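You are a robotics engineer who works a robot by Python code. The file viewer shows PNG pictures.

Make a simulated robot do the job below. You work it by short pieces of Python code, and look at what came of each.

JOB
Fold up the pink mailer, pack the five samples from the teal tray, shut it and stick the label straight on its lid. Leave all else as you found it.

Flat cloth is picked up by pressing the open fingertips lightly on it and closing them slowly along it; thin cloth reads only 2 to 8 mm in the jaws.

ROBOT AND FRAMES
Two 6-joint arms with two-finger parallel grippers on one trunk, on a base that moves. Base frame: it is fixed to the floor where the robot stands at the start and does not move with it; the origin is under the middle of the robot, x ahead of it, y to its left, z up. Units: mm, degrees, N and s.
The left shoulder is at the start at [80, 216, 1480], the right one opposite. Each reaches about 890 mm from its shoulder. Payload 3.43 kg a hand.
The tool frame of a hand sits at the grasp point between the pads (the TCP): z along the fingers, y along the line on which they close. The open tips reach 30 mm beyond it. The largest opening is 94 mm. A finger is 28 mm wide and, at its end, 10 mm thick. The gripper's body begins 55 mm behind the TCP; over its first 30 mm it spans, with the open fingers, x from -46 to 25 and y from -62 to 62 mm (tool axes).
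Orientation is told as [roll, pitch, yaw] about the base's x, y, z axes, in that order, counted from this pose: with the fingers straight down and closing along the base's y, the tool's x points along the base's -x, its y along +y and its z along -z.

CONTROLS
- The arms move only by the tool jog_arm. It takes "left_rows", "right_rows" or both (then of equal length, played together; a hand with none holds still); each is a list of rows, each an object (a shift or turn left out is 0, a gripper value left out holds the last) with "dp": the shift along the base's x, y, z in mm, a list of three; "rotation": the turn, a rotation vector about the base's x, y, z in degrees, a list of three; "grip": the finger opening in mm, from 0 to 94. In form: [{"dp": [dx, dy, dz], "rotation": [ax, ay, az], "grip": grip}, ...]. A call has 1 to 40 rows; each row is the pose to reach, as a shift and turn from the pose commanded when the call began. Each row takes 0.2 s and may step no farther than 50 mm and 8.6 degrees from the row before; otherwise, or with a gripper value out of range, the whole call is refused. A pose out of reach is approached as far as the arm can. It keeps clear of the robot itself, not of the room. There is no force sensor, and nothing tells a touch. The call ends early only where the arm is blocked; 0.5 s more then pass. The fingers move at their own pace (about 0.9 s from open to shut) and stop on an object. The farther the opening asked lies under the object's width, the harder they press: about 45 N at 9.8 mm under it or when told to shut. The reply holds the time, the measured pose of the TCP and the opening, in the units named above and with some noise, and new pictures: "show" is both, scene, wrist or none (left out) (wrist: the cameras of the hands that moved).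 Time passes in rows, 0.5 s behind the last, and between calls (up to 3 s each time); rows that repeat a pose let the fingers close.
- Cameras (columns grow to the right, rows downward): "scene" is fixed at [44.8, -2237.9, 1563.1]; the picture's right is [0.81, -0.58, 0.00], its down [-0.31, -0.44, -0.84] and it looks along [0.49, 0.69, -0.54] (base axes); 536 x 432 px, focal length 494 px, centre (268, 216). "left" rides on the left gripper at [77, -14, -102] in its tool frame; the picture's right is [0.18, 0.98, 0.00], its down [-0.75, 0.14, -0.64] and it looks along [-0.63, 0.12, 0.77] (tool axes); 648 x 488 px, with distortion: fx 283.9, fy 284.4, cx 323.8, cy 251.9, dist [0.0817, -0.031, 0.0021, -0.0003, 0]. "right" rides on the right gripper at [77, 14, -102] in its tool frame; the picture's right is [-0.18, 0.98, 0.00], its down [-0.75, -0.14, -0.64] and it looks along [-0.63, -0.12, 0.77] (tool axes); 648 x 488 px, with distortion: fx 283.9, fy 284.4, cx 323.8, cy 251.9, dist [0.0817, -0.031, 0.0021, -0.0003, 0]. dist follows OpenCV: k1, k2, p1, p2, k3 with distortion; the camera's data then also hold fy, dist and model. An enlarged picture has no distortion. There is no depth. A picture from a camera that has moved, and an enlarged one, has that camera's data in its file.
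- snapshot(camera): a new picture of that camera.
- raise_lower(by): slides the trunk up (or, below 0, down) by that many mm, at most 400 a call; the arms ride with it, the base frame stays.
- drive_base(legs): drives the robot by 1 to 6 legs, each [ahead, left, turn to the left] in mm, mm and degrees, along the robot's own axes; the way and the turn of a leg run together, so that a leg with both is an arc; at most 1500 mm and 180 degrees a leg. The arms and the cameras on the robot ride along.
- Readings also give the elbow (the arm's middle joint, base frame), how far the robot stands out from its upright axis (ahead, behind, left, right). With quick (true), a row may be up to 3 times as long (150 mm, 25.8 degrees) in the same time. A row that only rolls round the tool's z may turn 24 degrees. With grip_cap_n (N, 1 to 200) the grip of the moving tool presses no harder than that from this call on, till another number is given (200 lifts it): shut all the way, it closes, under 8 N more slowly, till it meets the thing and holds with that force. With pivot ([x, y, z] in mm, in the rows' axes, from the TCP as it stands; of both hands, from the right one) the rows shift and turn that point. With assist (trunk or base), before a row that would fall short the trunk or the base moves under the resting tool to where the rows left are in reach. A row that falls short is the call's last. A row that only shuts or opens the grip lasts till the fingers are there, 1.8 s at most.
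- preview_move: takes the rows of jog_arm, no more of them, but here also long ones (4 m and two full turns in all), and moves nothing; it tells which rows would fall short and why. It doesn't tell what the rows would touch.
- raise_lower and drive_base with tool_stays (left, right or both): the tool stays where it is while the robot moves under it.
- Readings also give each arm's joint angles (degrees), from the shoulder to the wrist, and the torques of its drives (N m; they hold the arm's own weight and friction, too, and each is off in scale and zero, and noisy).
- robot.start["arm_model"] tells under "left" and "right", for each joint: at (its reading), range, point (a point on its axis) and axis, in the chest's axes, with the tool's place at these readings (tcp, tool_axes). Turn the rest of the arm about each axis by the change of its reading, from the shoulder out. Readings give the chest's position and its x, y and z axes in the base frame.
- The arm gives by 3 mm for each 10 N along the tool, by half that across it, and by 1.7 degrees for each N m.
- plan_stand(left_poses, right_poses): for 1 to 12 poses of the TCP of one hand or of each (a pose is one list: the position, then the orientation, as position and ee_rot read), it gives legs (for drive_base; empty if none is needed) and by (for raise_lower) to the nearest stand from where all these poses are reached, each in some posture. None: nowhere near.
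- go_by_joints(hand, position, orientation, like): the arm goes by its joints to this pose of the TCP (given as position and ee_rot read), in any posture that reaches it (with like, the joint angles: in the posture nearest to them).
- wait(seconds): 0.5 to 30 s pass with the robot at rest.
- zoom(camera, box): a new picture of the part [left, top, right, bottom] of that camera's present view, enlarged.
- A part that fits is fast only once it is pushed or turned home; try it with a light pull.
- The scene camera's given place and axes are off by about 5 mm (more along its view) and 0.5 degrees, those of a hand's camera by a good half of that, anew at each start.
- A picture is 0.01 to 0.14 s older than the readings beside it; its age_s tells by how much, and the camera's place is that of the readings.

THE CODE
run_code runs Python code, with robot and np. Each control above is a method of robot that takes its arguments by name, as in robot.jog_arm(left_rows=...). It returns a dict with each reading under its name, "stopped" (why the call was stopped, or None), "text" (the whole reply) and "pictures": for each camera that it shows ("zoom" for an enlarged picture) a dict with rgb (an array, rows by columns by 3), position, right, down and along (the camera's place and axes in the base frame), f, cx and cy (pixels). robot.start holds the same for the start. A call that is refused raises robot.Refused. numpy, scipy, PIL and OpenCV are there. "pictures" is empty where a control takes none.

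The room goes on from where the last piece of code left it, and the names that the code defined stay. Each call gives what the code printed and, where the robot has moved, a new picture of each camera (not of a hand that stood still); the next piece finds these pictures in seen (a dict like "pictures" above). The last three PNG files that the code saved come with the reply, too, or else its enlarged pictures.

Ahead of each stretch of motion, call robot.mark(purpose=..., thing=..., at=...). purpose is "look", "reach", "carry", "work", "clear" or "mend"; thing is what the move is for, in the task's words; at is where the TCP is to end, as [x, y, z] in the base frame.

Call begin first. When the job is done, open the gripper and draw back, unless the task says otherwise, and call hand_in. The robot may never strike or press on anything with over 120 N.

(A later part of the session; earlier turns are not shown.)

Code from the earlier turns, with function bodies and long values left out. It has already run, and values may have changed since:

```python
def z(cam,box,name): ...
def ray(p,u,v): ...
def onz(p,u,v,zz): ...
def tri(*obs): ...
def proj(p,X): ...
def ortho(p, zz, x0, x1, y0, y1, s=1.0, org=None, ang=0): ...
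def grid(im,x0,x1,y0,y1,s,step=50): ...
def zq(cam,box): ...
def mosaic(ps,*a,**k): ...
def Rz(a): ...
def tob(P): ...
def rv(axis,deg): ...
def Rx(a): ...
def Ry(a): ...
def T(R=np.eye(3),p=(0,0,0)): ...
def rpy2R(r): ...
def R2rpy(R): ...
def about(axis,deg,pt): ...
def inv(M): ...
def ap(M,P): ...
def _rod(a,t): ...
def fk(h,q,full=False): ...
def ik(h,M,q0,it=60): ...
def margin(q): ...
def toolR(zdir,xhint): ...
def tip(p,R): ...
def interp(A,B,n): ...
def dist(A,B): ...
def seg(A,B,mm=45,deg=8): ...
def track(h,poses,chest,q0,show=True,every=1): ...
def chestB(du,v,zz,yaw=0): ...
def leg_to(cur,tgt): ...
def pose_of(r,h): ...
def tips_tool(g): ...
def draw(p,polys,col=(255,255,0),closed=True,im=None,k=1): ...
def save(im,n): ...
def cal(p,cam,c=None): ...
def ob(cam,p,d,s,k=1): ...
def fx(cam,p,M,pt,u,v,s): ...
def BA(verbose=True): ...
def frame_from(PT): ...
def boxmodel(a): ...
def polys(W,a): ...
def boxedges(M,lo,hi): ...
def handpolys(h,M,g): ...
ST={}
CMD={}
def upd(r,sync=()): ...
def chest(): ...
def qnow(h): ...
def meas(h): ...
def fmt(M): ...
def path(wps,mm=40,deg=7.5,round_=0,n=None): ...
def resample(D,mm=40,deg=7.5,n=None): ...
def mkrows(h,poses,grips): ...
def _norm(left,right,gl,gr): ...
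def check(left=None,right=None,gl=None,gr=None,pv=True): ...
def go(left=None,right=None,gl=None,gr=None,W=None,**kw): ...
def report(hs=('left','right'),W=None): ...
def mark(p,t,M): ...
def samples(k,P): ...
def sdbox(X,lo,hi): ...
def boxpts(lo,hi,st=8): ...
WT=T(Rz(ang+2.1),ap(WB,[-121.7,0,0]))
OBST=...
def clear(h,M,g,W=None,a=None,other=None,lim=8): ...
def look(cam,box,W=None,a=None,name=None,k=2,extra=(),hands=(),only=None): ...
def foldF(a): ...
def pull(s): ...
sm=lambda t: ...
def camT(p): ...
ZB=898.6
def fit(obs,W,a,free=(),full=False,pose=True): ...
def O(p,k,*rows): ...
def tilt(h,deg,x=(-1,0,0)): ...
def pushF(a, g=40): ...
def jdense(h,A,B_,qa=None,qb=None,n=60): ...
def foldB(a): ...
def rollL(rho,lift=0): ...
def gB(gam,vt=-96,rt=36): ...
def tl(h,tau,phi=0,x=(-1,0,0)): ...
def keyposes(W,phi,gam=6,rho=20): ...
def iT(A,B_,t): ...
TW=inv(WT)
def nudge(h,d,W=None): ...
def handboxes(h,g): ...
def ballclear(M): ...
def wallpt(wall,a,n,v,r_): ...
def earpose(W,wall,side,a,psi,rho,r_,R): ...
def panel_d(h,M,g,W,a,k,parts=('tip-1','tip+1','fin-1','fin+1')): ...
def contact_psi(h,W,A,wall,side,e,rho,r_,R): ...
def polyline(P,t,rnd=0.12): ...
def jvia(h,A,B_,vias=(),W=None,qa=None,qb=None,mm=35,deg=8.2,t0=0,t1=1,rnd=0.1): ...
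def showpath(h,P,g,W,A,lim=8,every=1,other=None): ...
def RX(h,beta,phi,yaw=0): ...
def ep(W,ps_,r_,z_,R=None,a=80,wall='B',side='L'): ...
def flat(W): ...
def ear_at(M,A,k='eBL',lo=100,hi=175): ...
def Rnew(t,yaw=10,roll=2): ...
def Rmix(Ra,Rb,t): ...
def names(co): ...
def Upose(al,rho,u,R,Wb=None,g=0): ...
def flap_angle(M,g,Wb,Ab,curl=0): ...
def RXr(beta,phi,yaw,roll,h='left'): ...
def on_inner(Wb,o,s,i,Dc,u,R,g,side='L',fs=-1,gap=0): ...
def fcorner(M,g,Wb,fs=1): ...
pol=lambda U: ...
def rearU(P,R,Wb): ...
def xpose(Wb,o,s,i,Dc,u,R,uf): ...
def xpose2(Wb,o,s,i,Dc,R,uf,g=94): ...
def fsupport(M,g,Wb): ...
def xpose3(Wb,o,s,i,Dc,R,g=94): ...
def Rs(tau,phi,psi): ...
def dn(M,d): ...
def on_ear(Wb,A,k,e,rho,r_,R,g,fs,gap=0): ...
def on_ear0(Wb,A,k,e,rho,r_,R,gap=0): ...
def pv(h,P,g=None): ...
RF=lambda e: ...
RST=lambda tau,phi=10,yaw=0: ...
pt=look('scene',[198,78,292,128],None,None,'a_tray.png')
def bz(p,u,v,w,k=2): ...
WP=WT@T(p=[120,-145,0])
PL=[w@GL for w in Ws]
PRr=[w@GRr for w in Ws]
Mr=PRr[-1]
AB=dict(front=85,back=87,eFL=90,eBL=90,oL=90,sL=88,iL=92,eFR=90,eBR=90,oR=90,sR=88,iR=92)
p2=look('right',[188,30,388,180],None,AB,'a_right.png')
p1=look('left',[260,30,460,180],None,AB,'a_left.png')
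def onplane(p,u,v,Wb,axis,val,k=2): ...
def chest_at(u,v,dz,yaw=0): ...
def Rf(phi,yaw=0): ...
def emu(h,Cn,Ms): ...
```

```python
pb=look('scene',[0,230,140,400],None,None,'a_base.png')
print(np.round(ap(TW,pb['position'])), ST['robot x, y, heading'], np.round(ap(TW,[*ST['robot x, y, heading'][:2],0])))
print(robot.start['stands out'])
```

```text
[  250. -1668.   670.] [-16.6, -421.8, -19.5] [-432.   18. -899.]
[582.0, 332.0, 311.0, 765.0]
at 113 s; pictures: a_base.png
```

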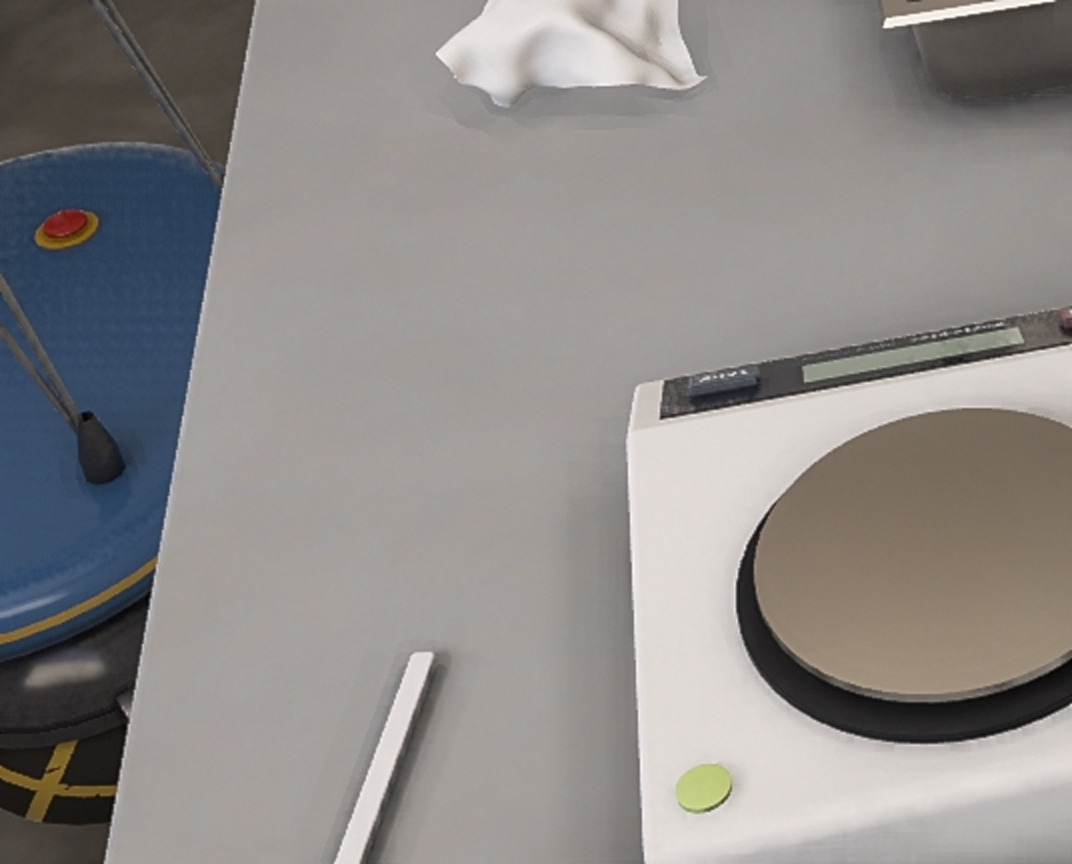

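```python
OBST['hot']=([200,271,0],[520,540,108]) if 'hot' not in OBST else OBST['hot']
print(OBST)
Ml=CMD['left']; RLb=(inv(WT)@Ml)[:3,:3]
up=lambda M,d:T(p=[0,0,d])@M
wl=[Ml,up(Ml,92),WT@tip([118,110,175],Rf(22)),WT@tip([293,192,215],Rf(42))]
wr=[Mr,up(Mr,88),WT@tip([3,-317,195],Rf(25,-10))]
PLa=path(wl,mm=42,deg=7,round_=24); PRa=path(wr,mm=36,deg=7,round_=20)
PL=[Ml,Ml]+PLa; PRr=[dn(Mr,5),Mr]+PRa
showpath('left',PL,38,WP,AB,lim=12); showpath('right',PRr,38,WP,AB,lim=12)
check(left=PL,right=PRr)
```

```text
{'bench': ([0, -2000, -60], [800, 2000, 0]), 'hotplate': ([200, 300, 0], [520, 540, 108]), 'pipettes': ([220, -437, 0], [358, -346, 131]), 'hot': ([200, 271, 0], [520, 540, 108])}
0 [ -7. 112.  11.] {'tip-1/floor': 6.9, 'tip-1/bench': 9.6, 'tip+1/bench': 9.6}
1 [ -7. 112.  11.] {'tip-1/floor': 6.9, 'tip-1/bench': 9.6, 'tip+1/bench': 9.6}
2 [ -7. 112.  51.] {}
3 [ -7. 113.  90.] {}
4 [ -6. 139. 117.] {}
5 [ -5. 174. 134.] {}
6 [ -4. 209. 152.] {}
7 [ -1. 244. 170.] {}
8 [ 28. 269. 182.] {}
9 [ 64. 286. 190.] {}
10 [101. 303. 198.] {}
11 [137. 320. 206.] {}
12 [173. 337. 215.] {}
0 [  -8. -112.   13.] {'tip+1/floor': 8.4, 'tip-1/bench': 11.1, 'tip+1/bench': 11.1}
1 [  -8. -112.   18.] {}
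2 [  -8. -112.   53.] {}
3 [  -8. -112.   87.] {}
4 [ -21. -119.  117.] {}
5 [ -45. -132.  136.] {}
6 [ -69. -145.  156.] {}
7 [ -93. -159.  175.] {}
8 [-117. -172.  195.] {}
left 13 rows; margin 11 maxstep [4. 4. 9. 1. 7. 4.] err 0.0 end [ -6.  27.  91.  -4. -76.   5.]
right 13 rows; margin 6 maxstep [4. 4. 9. 2. 6. 1.] err 0.0 end [  23.   -2.  135.    6. -109.  -10.]
every row is in reach
at 113 s; pictures: scene
```

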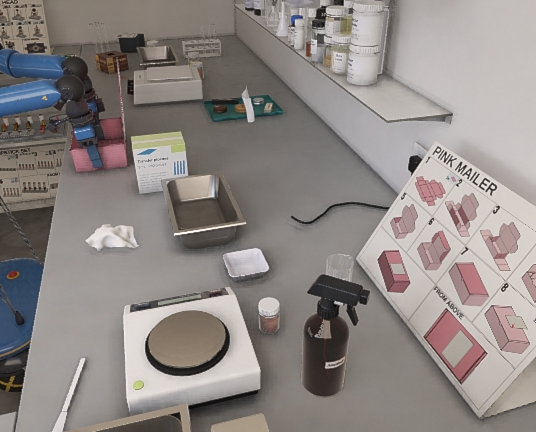

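```python
mark('clear','pink mailer',PL[-1])
r=go(left=PL,right=PRr,gl=[38]*5+[94]*8,gr=[None,38]+[38]*8,W=WT,grip_cap_n=200)
ps=look('scene',[40,60,160,200],WP,AB,'a_scene.png')
p2=look('right',[0,0,648,488],WP,AB,'a_right.png')
p1=look('left',[0,0,648,488],None,AB,'a_left.png')
```

```text
left tip [296.3 189.6 213.4] z [ 0.67 -0.01 -0.75] | meas-cmd [ 3.4 -2.2 -1.5] [-0.4  0.3 -0.2] gap 93.9 q [-5.7, 27.2, 0.0, 90.3, -3.2, -75.9, 4.6] tau [2.39, 13.45, 0.38, 8.18, -0.12, 0.81, -0.28]
right tip [   3.5 -315.3  194. ] z [ 0.41 -0.07 -0.91] | meas-cmd [ 0.8  1.6 -0.9] [ 0.4  0.6 -0.2] gap 37.3 q [23.0, -2.1, 0.0, 135.7, 5.6, -109.7, -9.2] tau [0.85, 6.15, -0.99, 6.72, 0.25, 0.67, 0.03]
t 115.9 chest [-16.8, -419.8, 1480.0]
at 116 s; pictures: scene, right, left, a_scene.png, a_right.png, a_left.png
```

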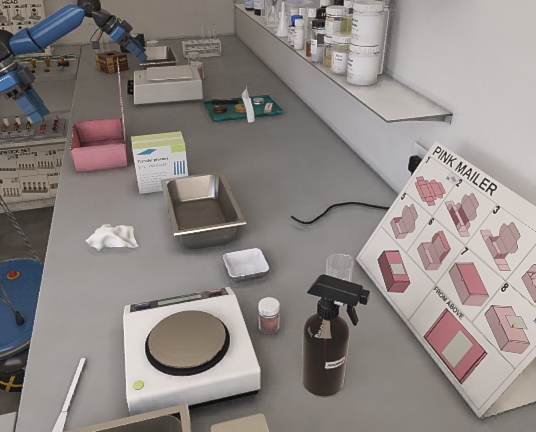

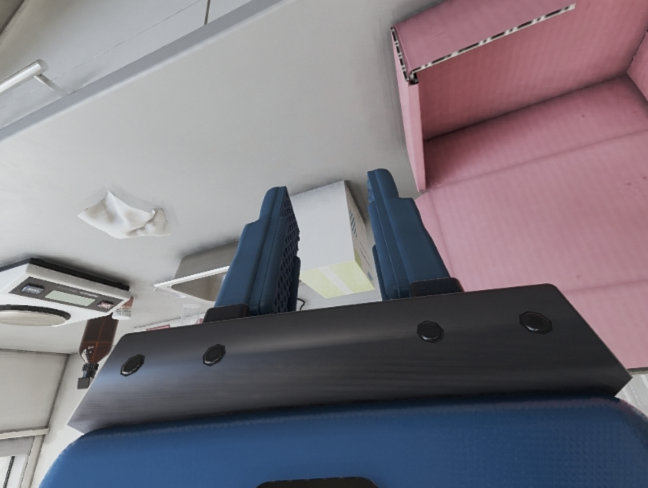

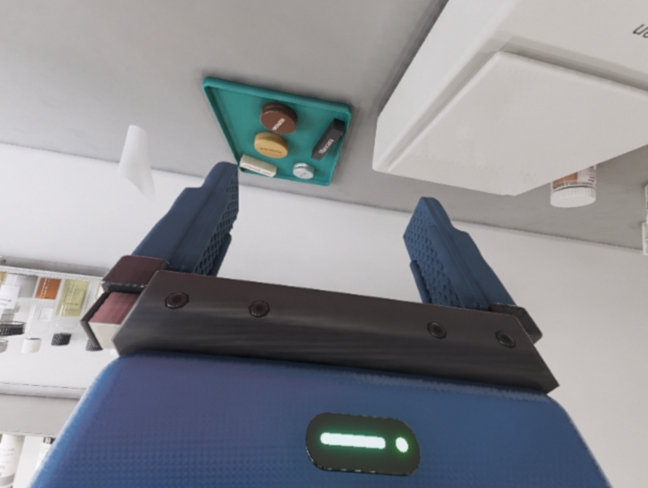

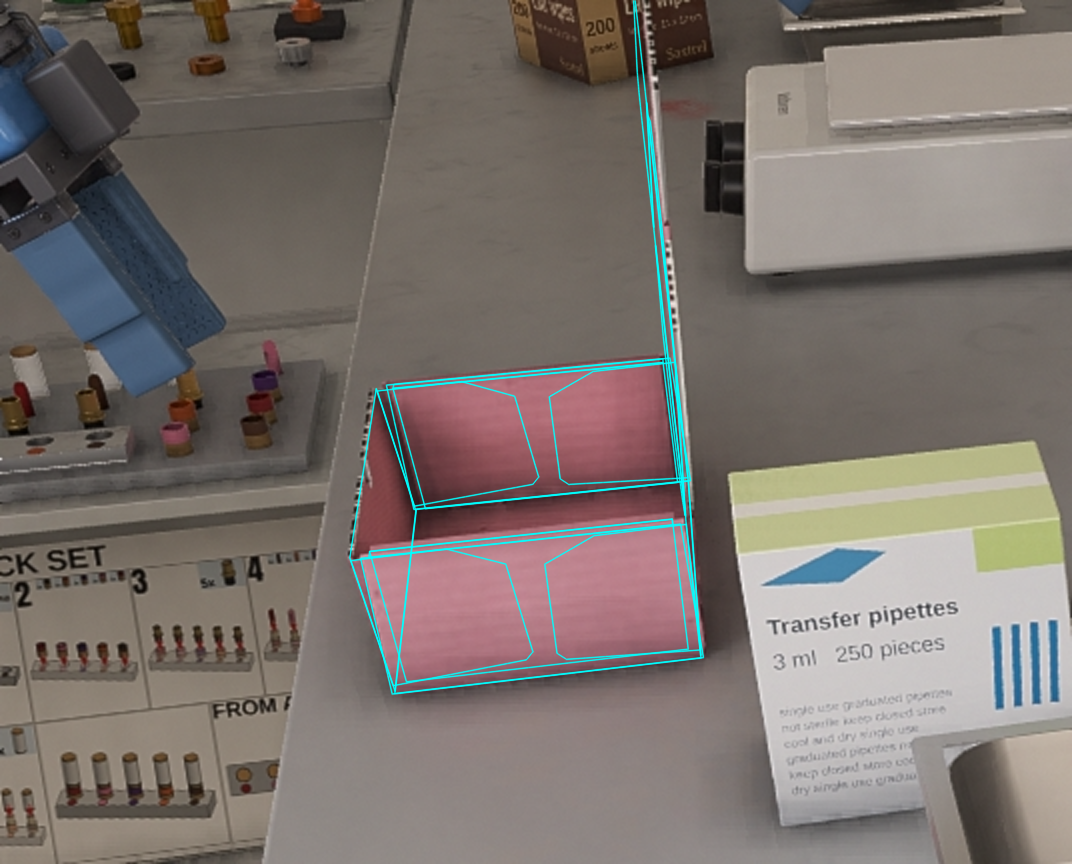

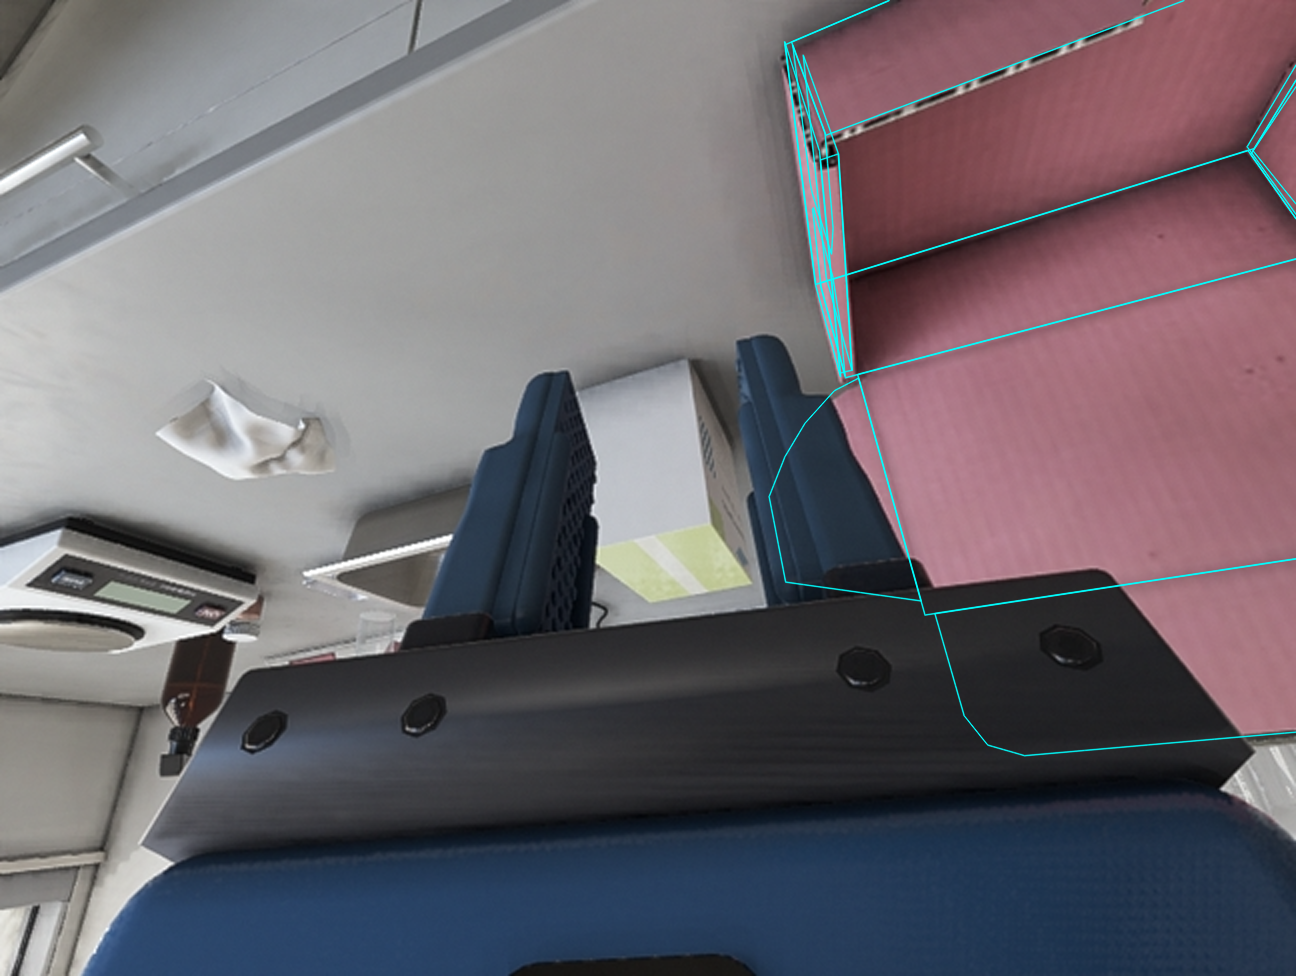

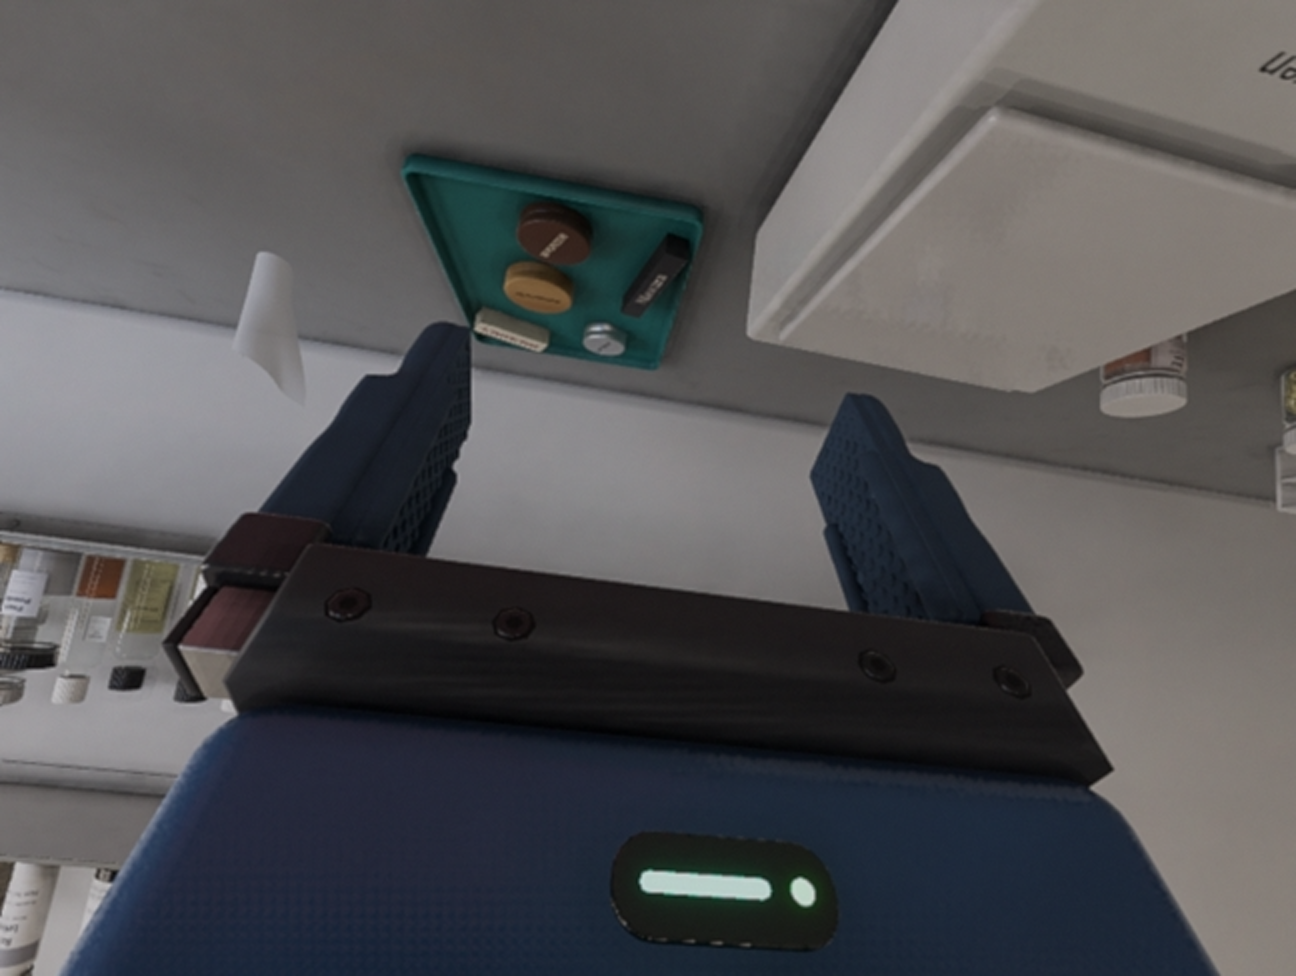

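```python
pa=look('left',[190,65,370,200],None,None,'a_left.png')
pa0=p1
```

```text
at 116 s; pictures: a_left.png
```

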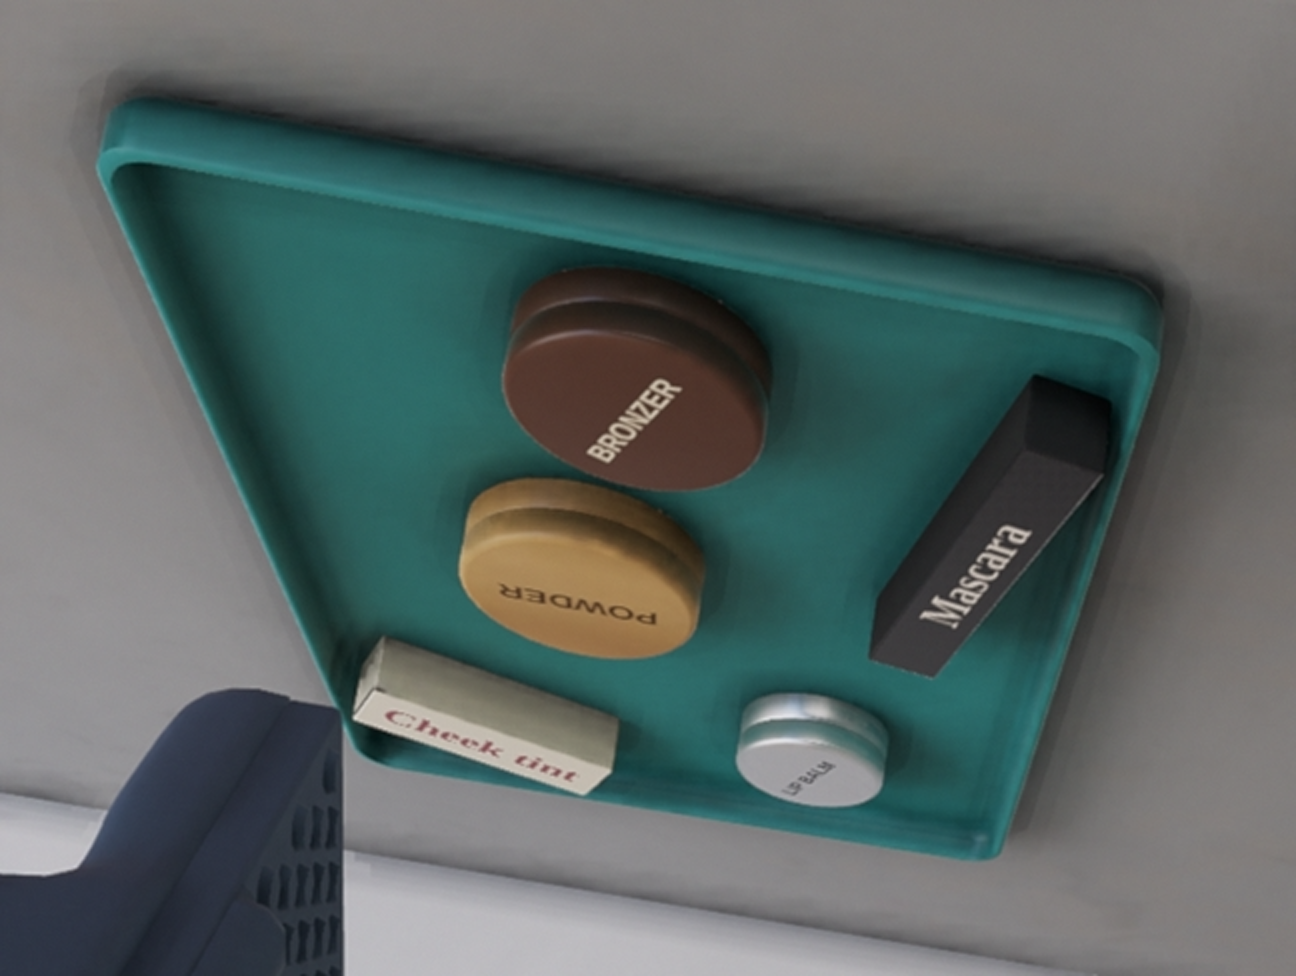

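```python
def tr2(pa_,a,pb_,b,k=2):
    o=tri((pa_,a[0]/k,a[1]/k),(pb_,b[0]/k,b[1]/k))
    X=o[0] if isinstance(o,tuple) else o
    return np.round(ap(TW,X),1),(np.round(o[1],1) if isinstance(o,tuple) else '')
for n_,a_,b_ in (('nf',(100,160),(178,607)),('ff',(1157,345),(62,415)),('fb',(998,857),(800,341)),('nb',(355,755),(968,515)),
  ('m front-left top',(1104,474),(158,388)),('m front-right top',(1026,448),(158,407)),('m back-left top',(935,676),(462,382)),('m back-right top',(870,657),(462,403)),('m front-right bottom',(1035,376),(161,449)),
  ('c front-right',(376,687),(756,510)),('c back-right',(352,722),(828,512)),('c front-left',(612,768),(783,435)),('c back-left',(586,796),(853,437)),
  ('bronzer',(634,412),(252,478)),('powder',(580,597),(502,470)),('balm',(811,773),(690,392))):
    print(n_,*tr2(pa,a_,pt,b_))
print('tissue tip',*tr2(pa0,(303,403),pt,(550,230)),'base',*tr2(pa0,(275,255),pt,(590,652)))
for n_,(u_,v_,w_) in dict(rim_bot1=(150,97,0),rim_bot2=(1110,272,0),rim_top1=(160,150,13),rim_top2=(1100,318,13),rim_in1=(160,165,13),rim_in2=(1100,335,13),hot1=(757,235,8),hot2=(880,30,8)).items():
    print(n_,np.round(bz(pa0 if 'hot' in n_ else pa,u_,v_,w_),1))
```

```text
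nf [510.   34.   14.1] [0.2 0.2]
ff [503.7 229.5  12.7] [0.3 0.3]
fb [772.1 239.7  10.5] [0.9 0.9]
nb [774.2  39.7  14.1] [2.4 2.4]
m front-left top [537.4 227.   20. ] [0.2 0.2]
m front-right top [534.5 210.2  19.2] [0.4 0.4]
m back-left top [640.3 204.5  19.4] [0.5 0.5]
m back-right top [636.7 187.4  18.5] [0.2 0.2]
m front-right bottom [534.4 210.1   3.8] [0.1 0.1]
c front-right [706.8  56.2  18.7] [0.4 0.4]
c back-right [728.9  46.4  19.9] [0.3 0.3]
c front-left [733.3 120.3  19.5] [0.9 0.9]
c back-left [755.7 111.8  19.9] [0.5 0.5]
bronzer [551.9 130.6  18.5] [0.8 0.8]
powder [634.3 115.6  18.7] [0.6 0.6]
balm [715.4 177.4  17.8] [0.5 0.5]
tissue tip [617.  -43.2 149.1] [1. 1.] base [616.2 -87.8  33.7] [0. 0.]
rim_bot1 [510.   40.3   0. ]
rim_bot2 [503.9 219.    0. ]
rim_top1 [505.8  45.5  13. ]
rim_top2 [499.5 217.6  13. ]
rim_in1 [510.   44.5  13. ]
rim_in2 [504.3 218.6  13. ]
hot1 [511.3 269.1   8. ]
hot2 [359.  274.5   8. ]
at 116 s; pictures: none, as the robot has not moved
```

```python
yawT=np.degrees(np.arctan2(WT[1,0],WT[0,0]))
def stand(u,v,yaw=0):
    P_=ap(WT,[u,v,0]); return [P_[0],P_[1],yawT+yaw]
leg=leg_to(ST['robot x, y, heading'],stand(-320,-40)); print(leg)
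mark('reach','teal tray',WT@tip([405,131,105],Rf(42)))
r=robot.drive_base(legs=[[float(x) for x in leg]]); upd(r,('left','right')); print(r['stopped'],r['robot x, y, heading'],np.round(ap(TW,[*r['robot x, y, heading'][:2],0])))
if not r['stopped']:
    r=robot.raise_lower(by=-110); upd(r,('left','right')); print(r['stopped'])
report(W=WT)
p1=look('left',[0,0,648,488],None,None,'a_left.png')
```

```text
[112.02227710874652, -59.150175258493924, -0.7515831262818509]
None [67.8, -517.1, -20.4] [-320.  -42. -899.]
None
left tip [409.7 122.6 104.7] z [ 0.67 -0.01 -0.75] | meas-cmd [0. 0. 0.] [0. 0. 0.] gap 93.9 q [-5.7, 27.1, 0.0, 90.4, -3.2, -75.9, 4.7] tau [2.54, 14.82, 0.79, 8.22, -0.18, 0.89, -0.15]
right tip [ 111.  -381.9   87.3] z [ 0.41 -0.07 -0.91] | meas-cmd [0. 0. 0.] [0. 0. 0.] gap 37.3 q [22.9, -2.0, 0.0, 135.7, 5.6, -109.8, -9.2] tau [0.95, 5.64, -0.9, 6.53, 0.19, 0.8, 0.01]
t 120.0 chest [68.1, -513.9, 1370.6]
at 120 s; pictures: scene, right, left, a_left.png
```

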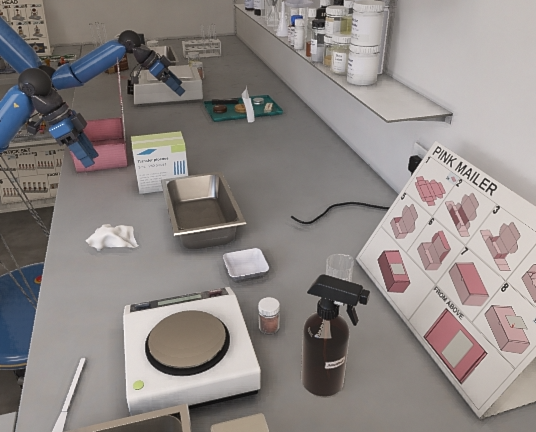

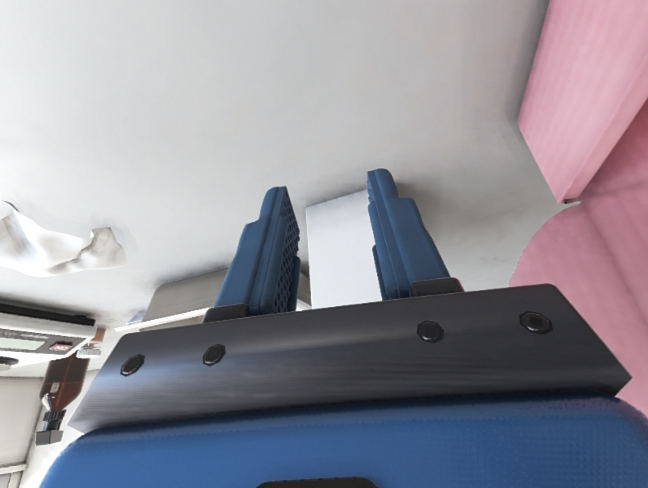

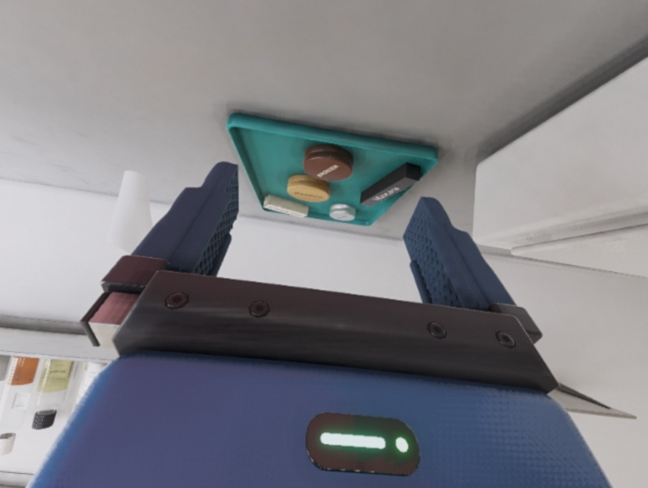

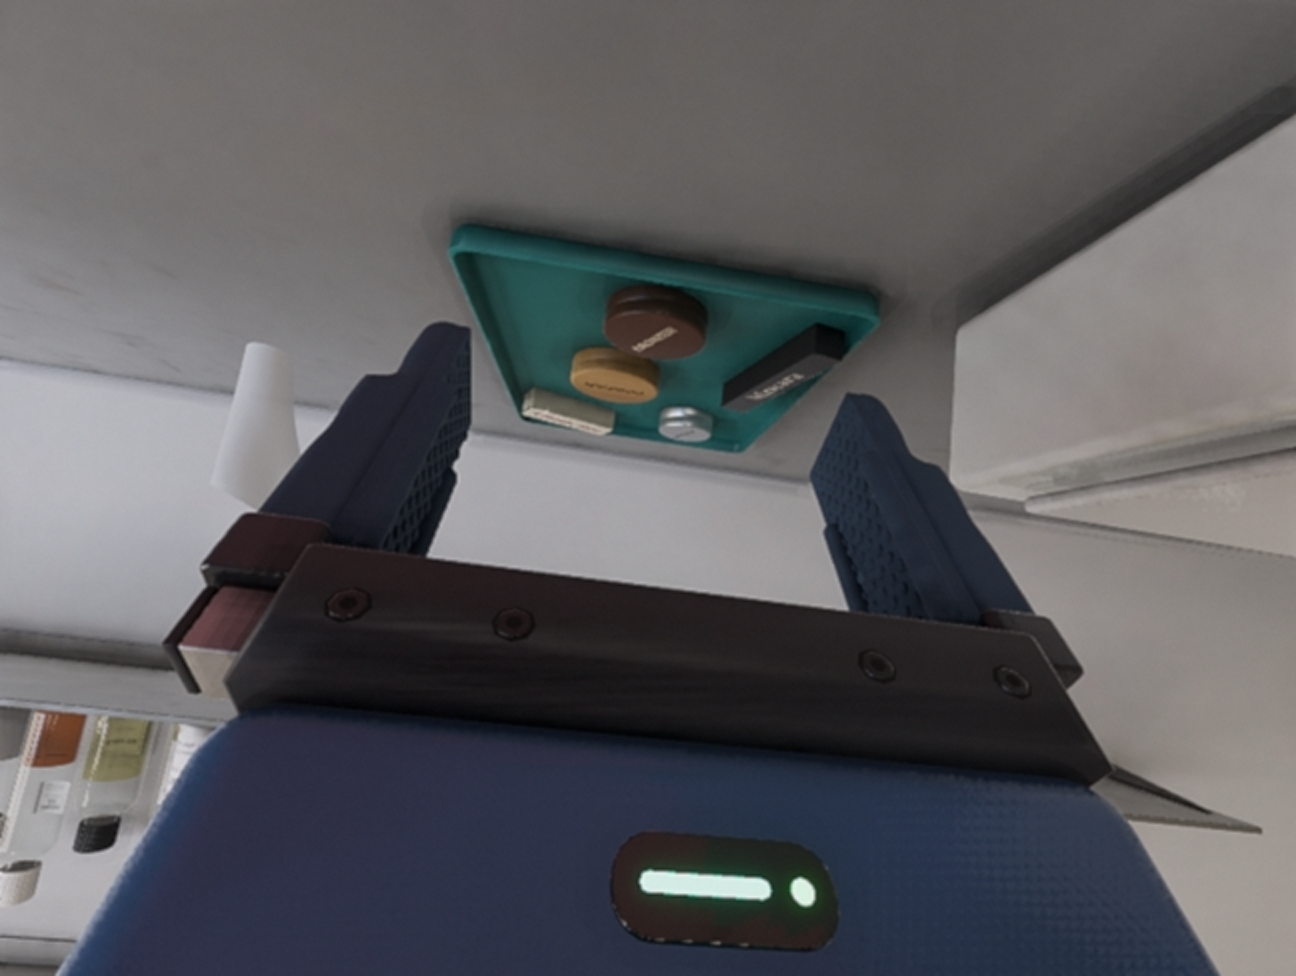

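```python
def circ(c,r_,w,n=24): return np.array([[c[0]+r_*np.cos(a_),c[1]+r_*np.sin(a_),w] for a_ in np.linspace(0,2*np.pi,n+1)])
def rect(c,L,Wd,yaw,w):
    P_=np.array([[-L/2,-Wd/2,0],[L/2,-Wd/2,0],[L/2,Wd/2,0],[-L/2,Wd/2,0],[-L/2,-Wd/2,0]])@Rz(yaw).T+[c[0],c[1],w]; return P_
TR0=T(Rz(1.9),[640.5,137,0])   # tray frame in the bench frame
IT0=dict(bronzer=dict(c=(552,130.6),d=55),powder=dict(c=(634.3,115.6),d=57),balm=dict(c=(715.4,177.4),d=43),mascara=dict(c=(587.2,207.3),L=105.2,Wd=17.3,yaw=-12.5),tint=dict(c=(731.2,83.7),L=70,Wd=24,yaw=67.6))
def outlines(D=np.eye(4),IT=IT0,names=None):
    o=[ap(D@TR0,rect((0,0),272,203,0,13))]
    for n_,it in IT.items():
        if names is None or n_ in names: o.append(ap(D,circ(it['c'],it['d']/2,17.5) if 'd' in it else rect(it['c'],it['L'],it['Wd'],it['yaw'],19.5)))
    return [ap(WT,x) for x in o]
pa=look('left',[215,95,455,240],None,None,'a_left.png',extra=outlines())
def hookp(u,phi,wc=4.5,v=131,yaw=1.9):
    R_=Rf(phi,yaw); return WT@tip(np.array([u,v,wc])-14*R_[:,0],R_)
wps=[CMD['left'],hookp(520,48,34),hookp(524,48,4.5)]
P=path(wps,mm=26,deg=6,round_=14)
for M in P: print(np.round(ap(TW@M,[14,0,30]),1),clear('left',M,94,lim=15))
PP=[hookp(u_,np.interp(u_,[130,400],[32,48])) for u_ in (516,504,485,455,420,385,350,315,280,245,210,180,158,145,140)]
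check(left=P+PP)
```

```text
[420.1 124.1  84.8] {}
[440.9 125.5  74.2] {}
[461.7 127.   63.6] {}
[482.6 128.4  53. ] {}
[503.4 129.8  42.4] {}
[519.9 130.9  27. ] {}
[524.  131.    4.5] {'tip-1/bench': 4.5, 'tip+1/bench': 4.5}
left 22 rows; margin 21 maxstep [ 1.  6. 11.  1.  7.  2.] err 0.0 end [-10. -11. 126.  -7. -83.  11.]
every row is in reach
at 120 s; pictures: scene, a_left.png
```

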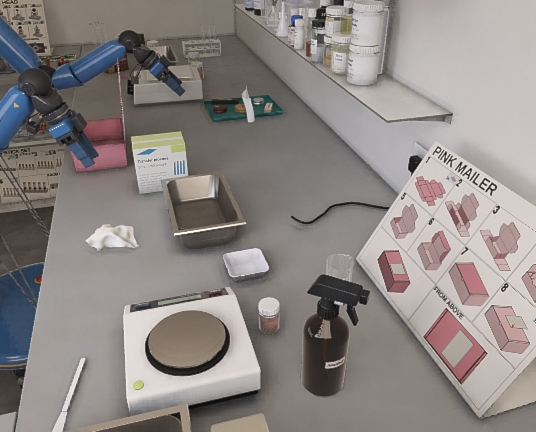

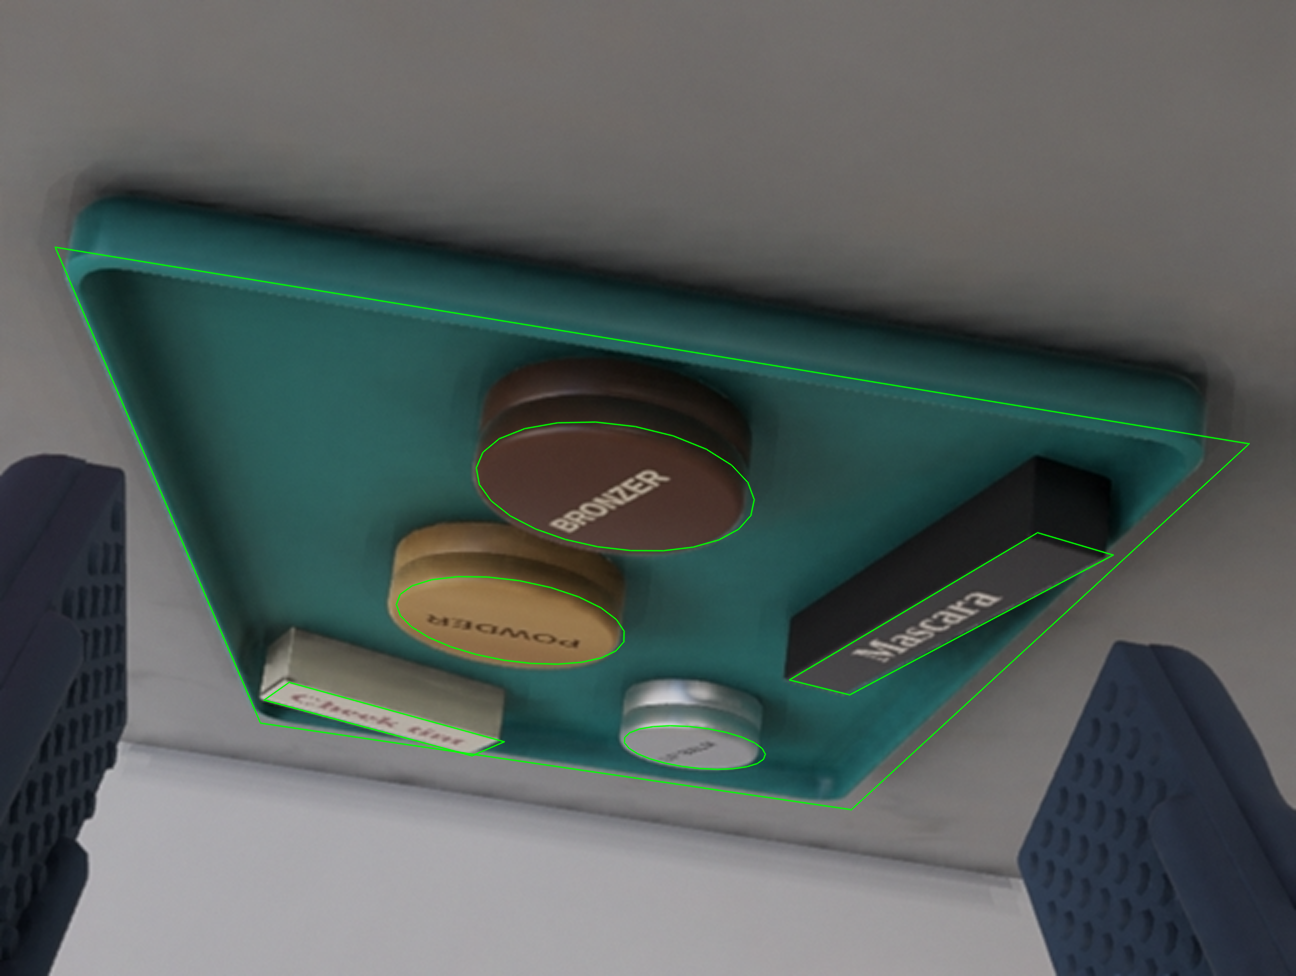

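```python
mark('reach','teal tray',P[-1])
r=go(left=P,W=WT)
print(np.round(ap(TW@meas('left'),[[14,-52,30],[14,52,30]]),1))
ps=look('scene',[180,70,300,135],None,None,'a_scene.png',hands=('left',))
p1=look('left',[0,0,648,488],None,None,'a_left.png')
```

```text
left tip [534.2 131.3  15.2] z [ 0.74  0.02 -0.67] | meas-cmd [0.8 0.  0.2] [ 0.  -0.2 -0. ] gap 93.9 q [-4.8, 48.1, 0.0, 33.2, -9.2, -33.7, 12.2] tau [1.91, 15.76, 0.17, 6.87, -0.1, 0.56, -0.24]
t 121.9 chest [67.4, -513.9, 1369.0]
[[526.5  79.    4.8]
 [523.2 183.    4.8]]
at 122 s; pictures: scene, left, a_scene.png, a_left.png
```

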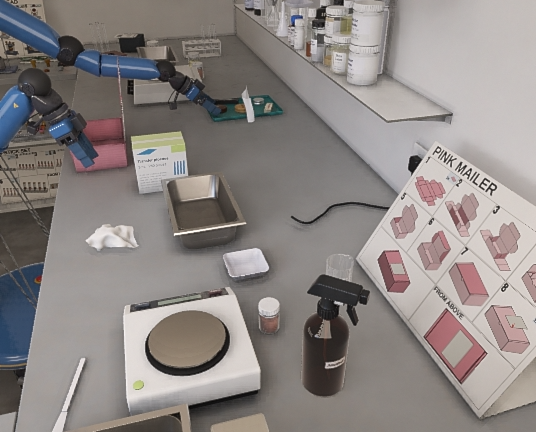

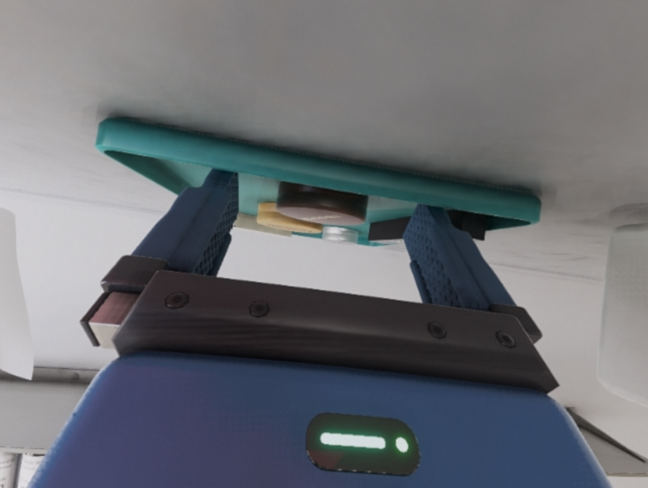

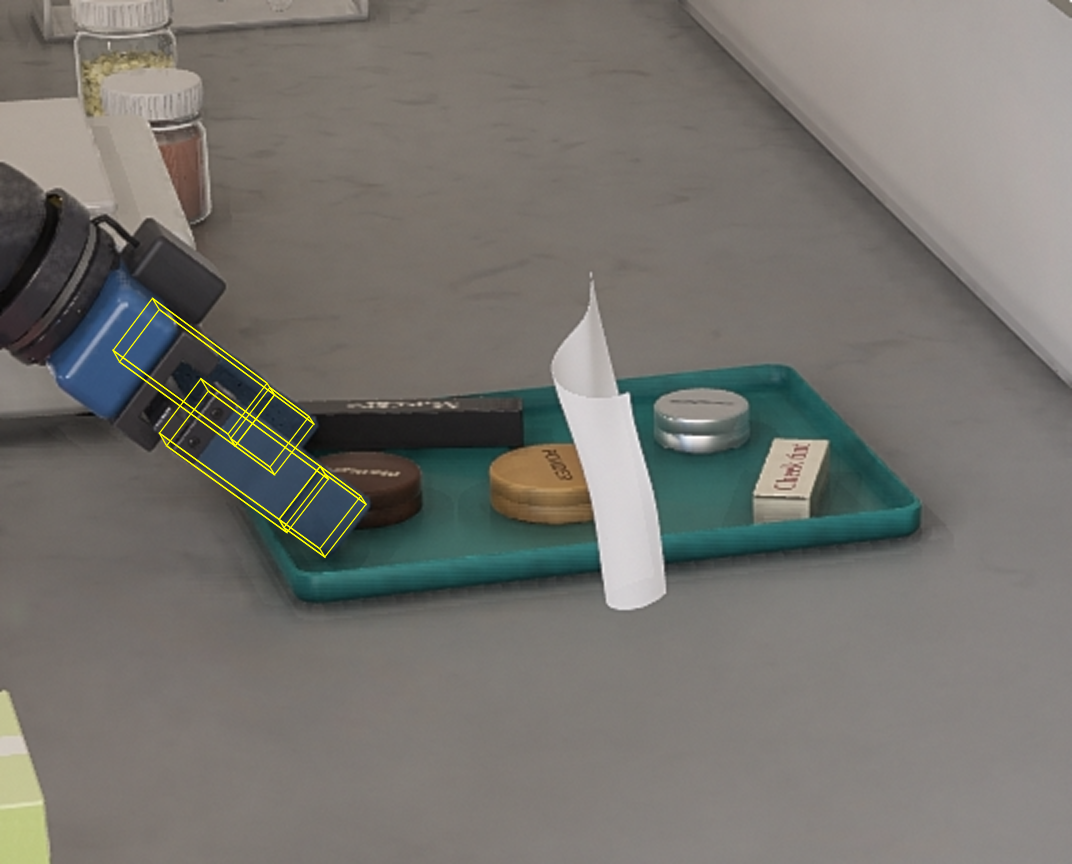

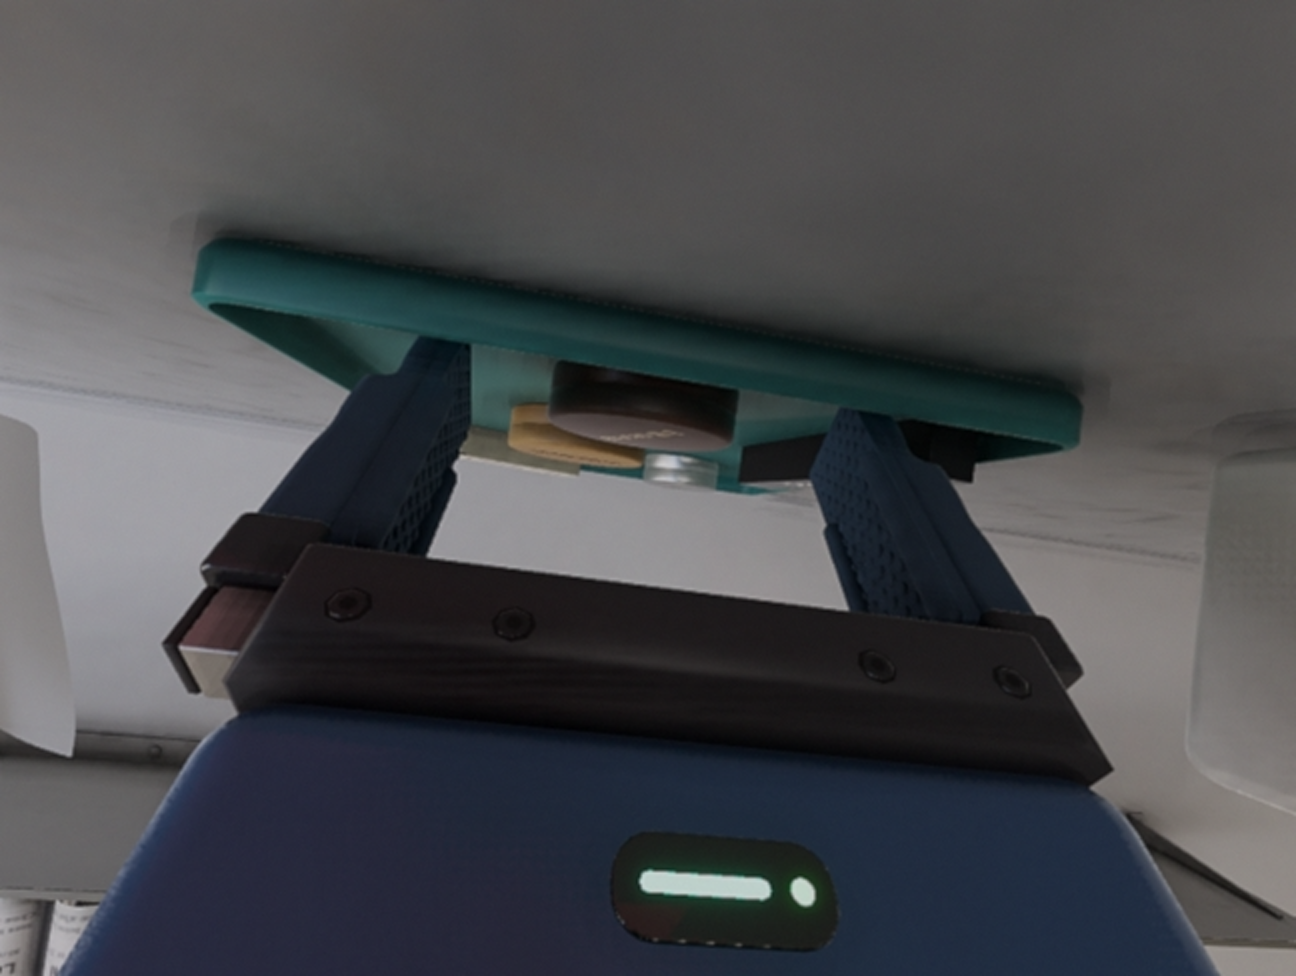

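```python
mark('carry','teal tray',PP[-1])
r=go(left=PP,W=WT)
print(np.round(ap(TW@meas('left'),[[14,-52,30],[14,52,30]]),1))
D0=T(p=[-374,0,0])
ps=look('scene',[60,70,200,170],None,None,'a_scene.png',extra=outlines(D0))
p1=look('left',[100,80,560,300],None,None,'a_left.png',extra=outlines(D0))
```

```text
left tip [153.6 128.9  12.7] z [ 0.55  0.02 -0.84] | meas-cmd [ 1.5 -2.5  0.5] [ 0.  -0.7  0.2] gap 93.8 q [-10.7, -11.1, 0.0, 126.1, -7.1, -82.5, 11.7] tau [1.78, 1.41, 0.16, 4.89, 0.06, -0.19, -0.31]
t 125.2 chest [66.8, -514.2, 1369.9]
[[143.8  76.6   5. ]
 [140.1 180.5   5. ]]
at 125 s; pictures: scene, left, a_scene.png, a_left.png
```

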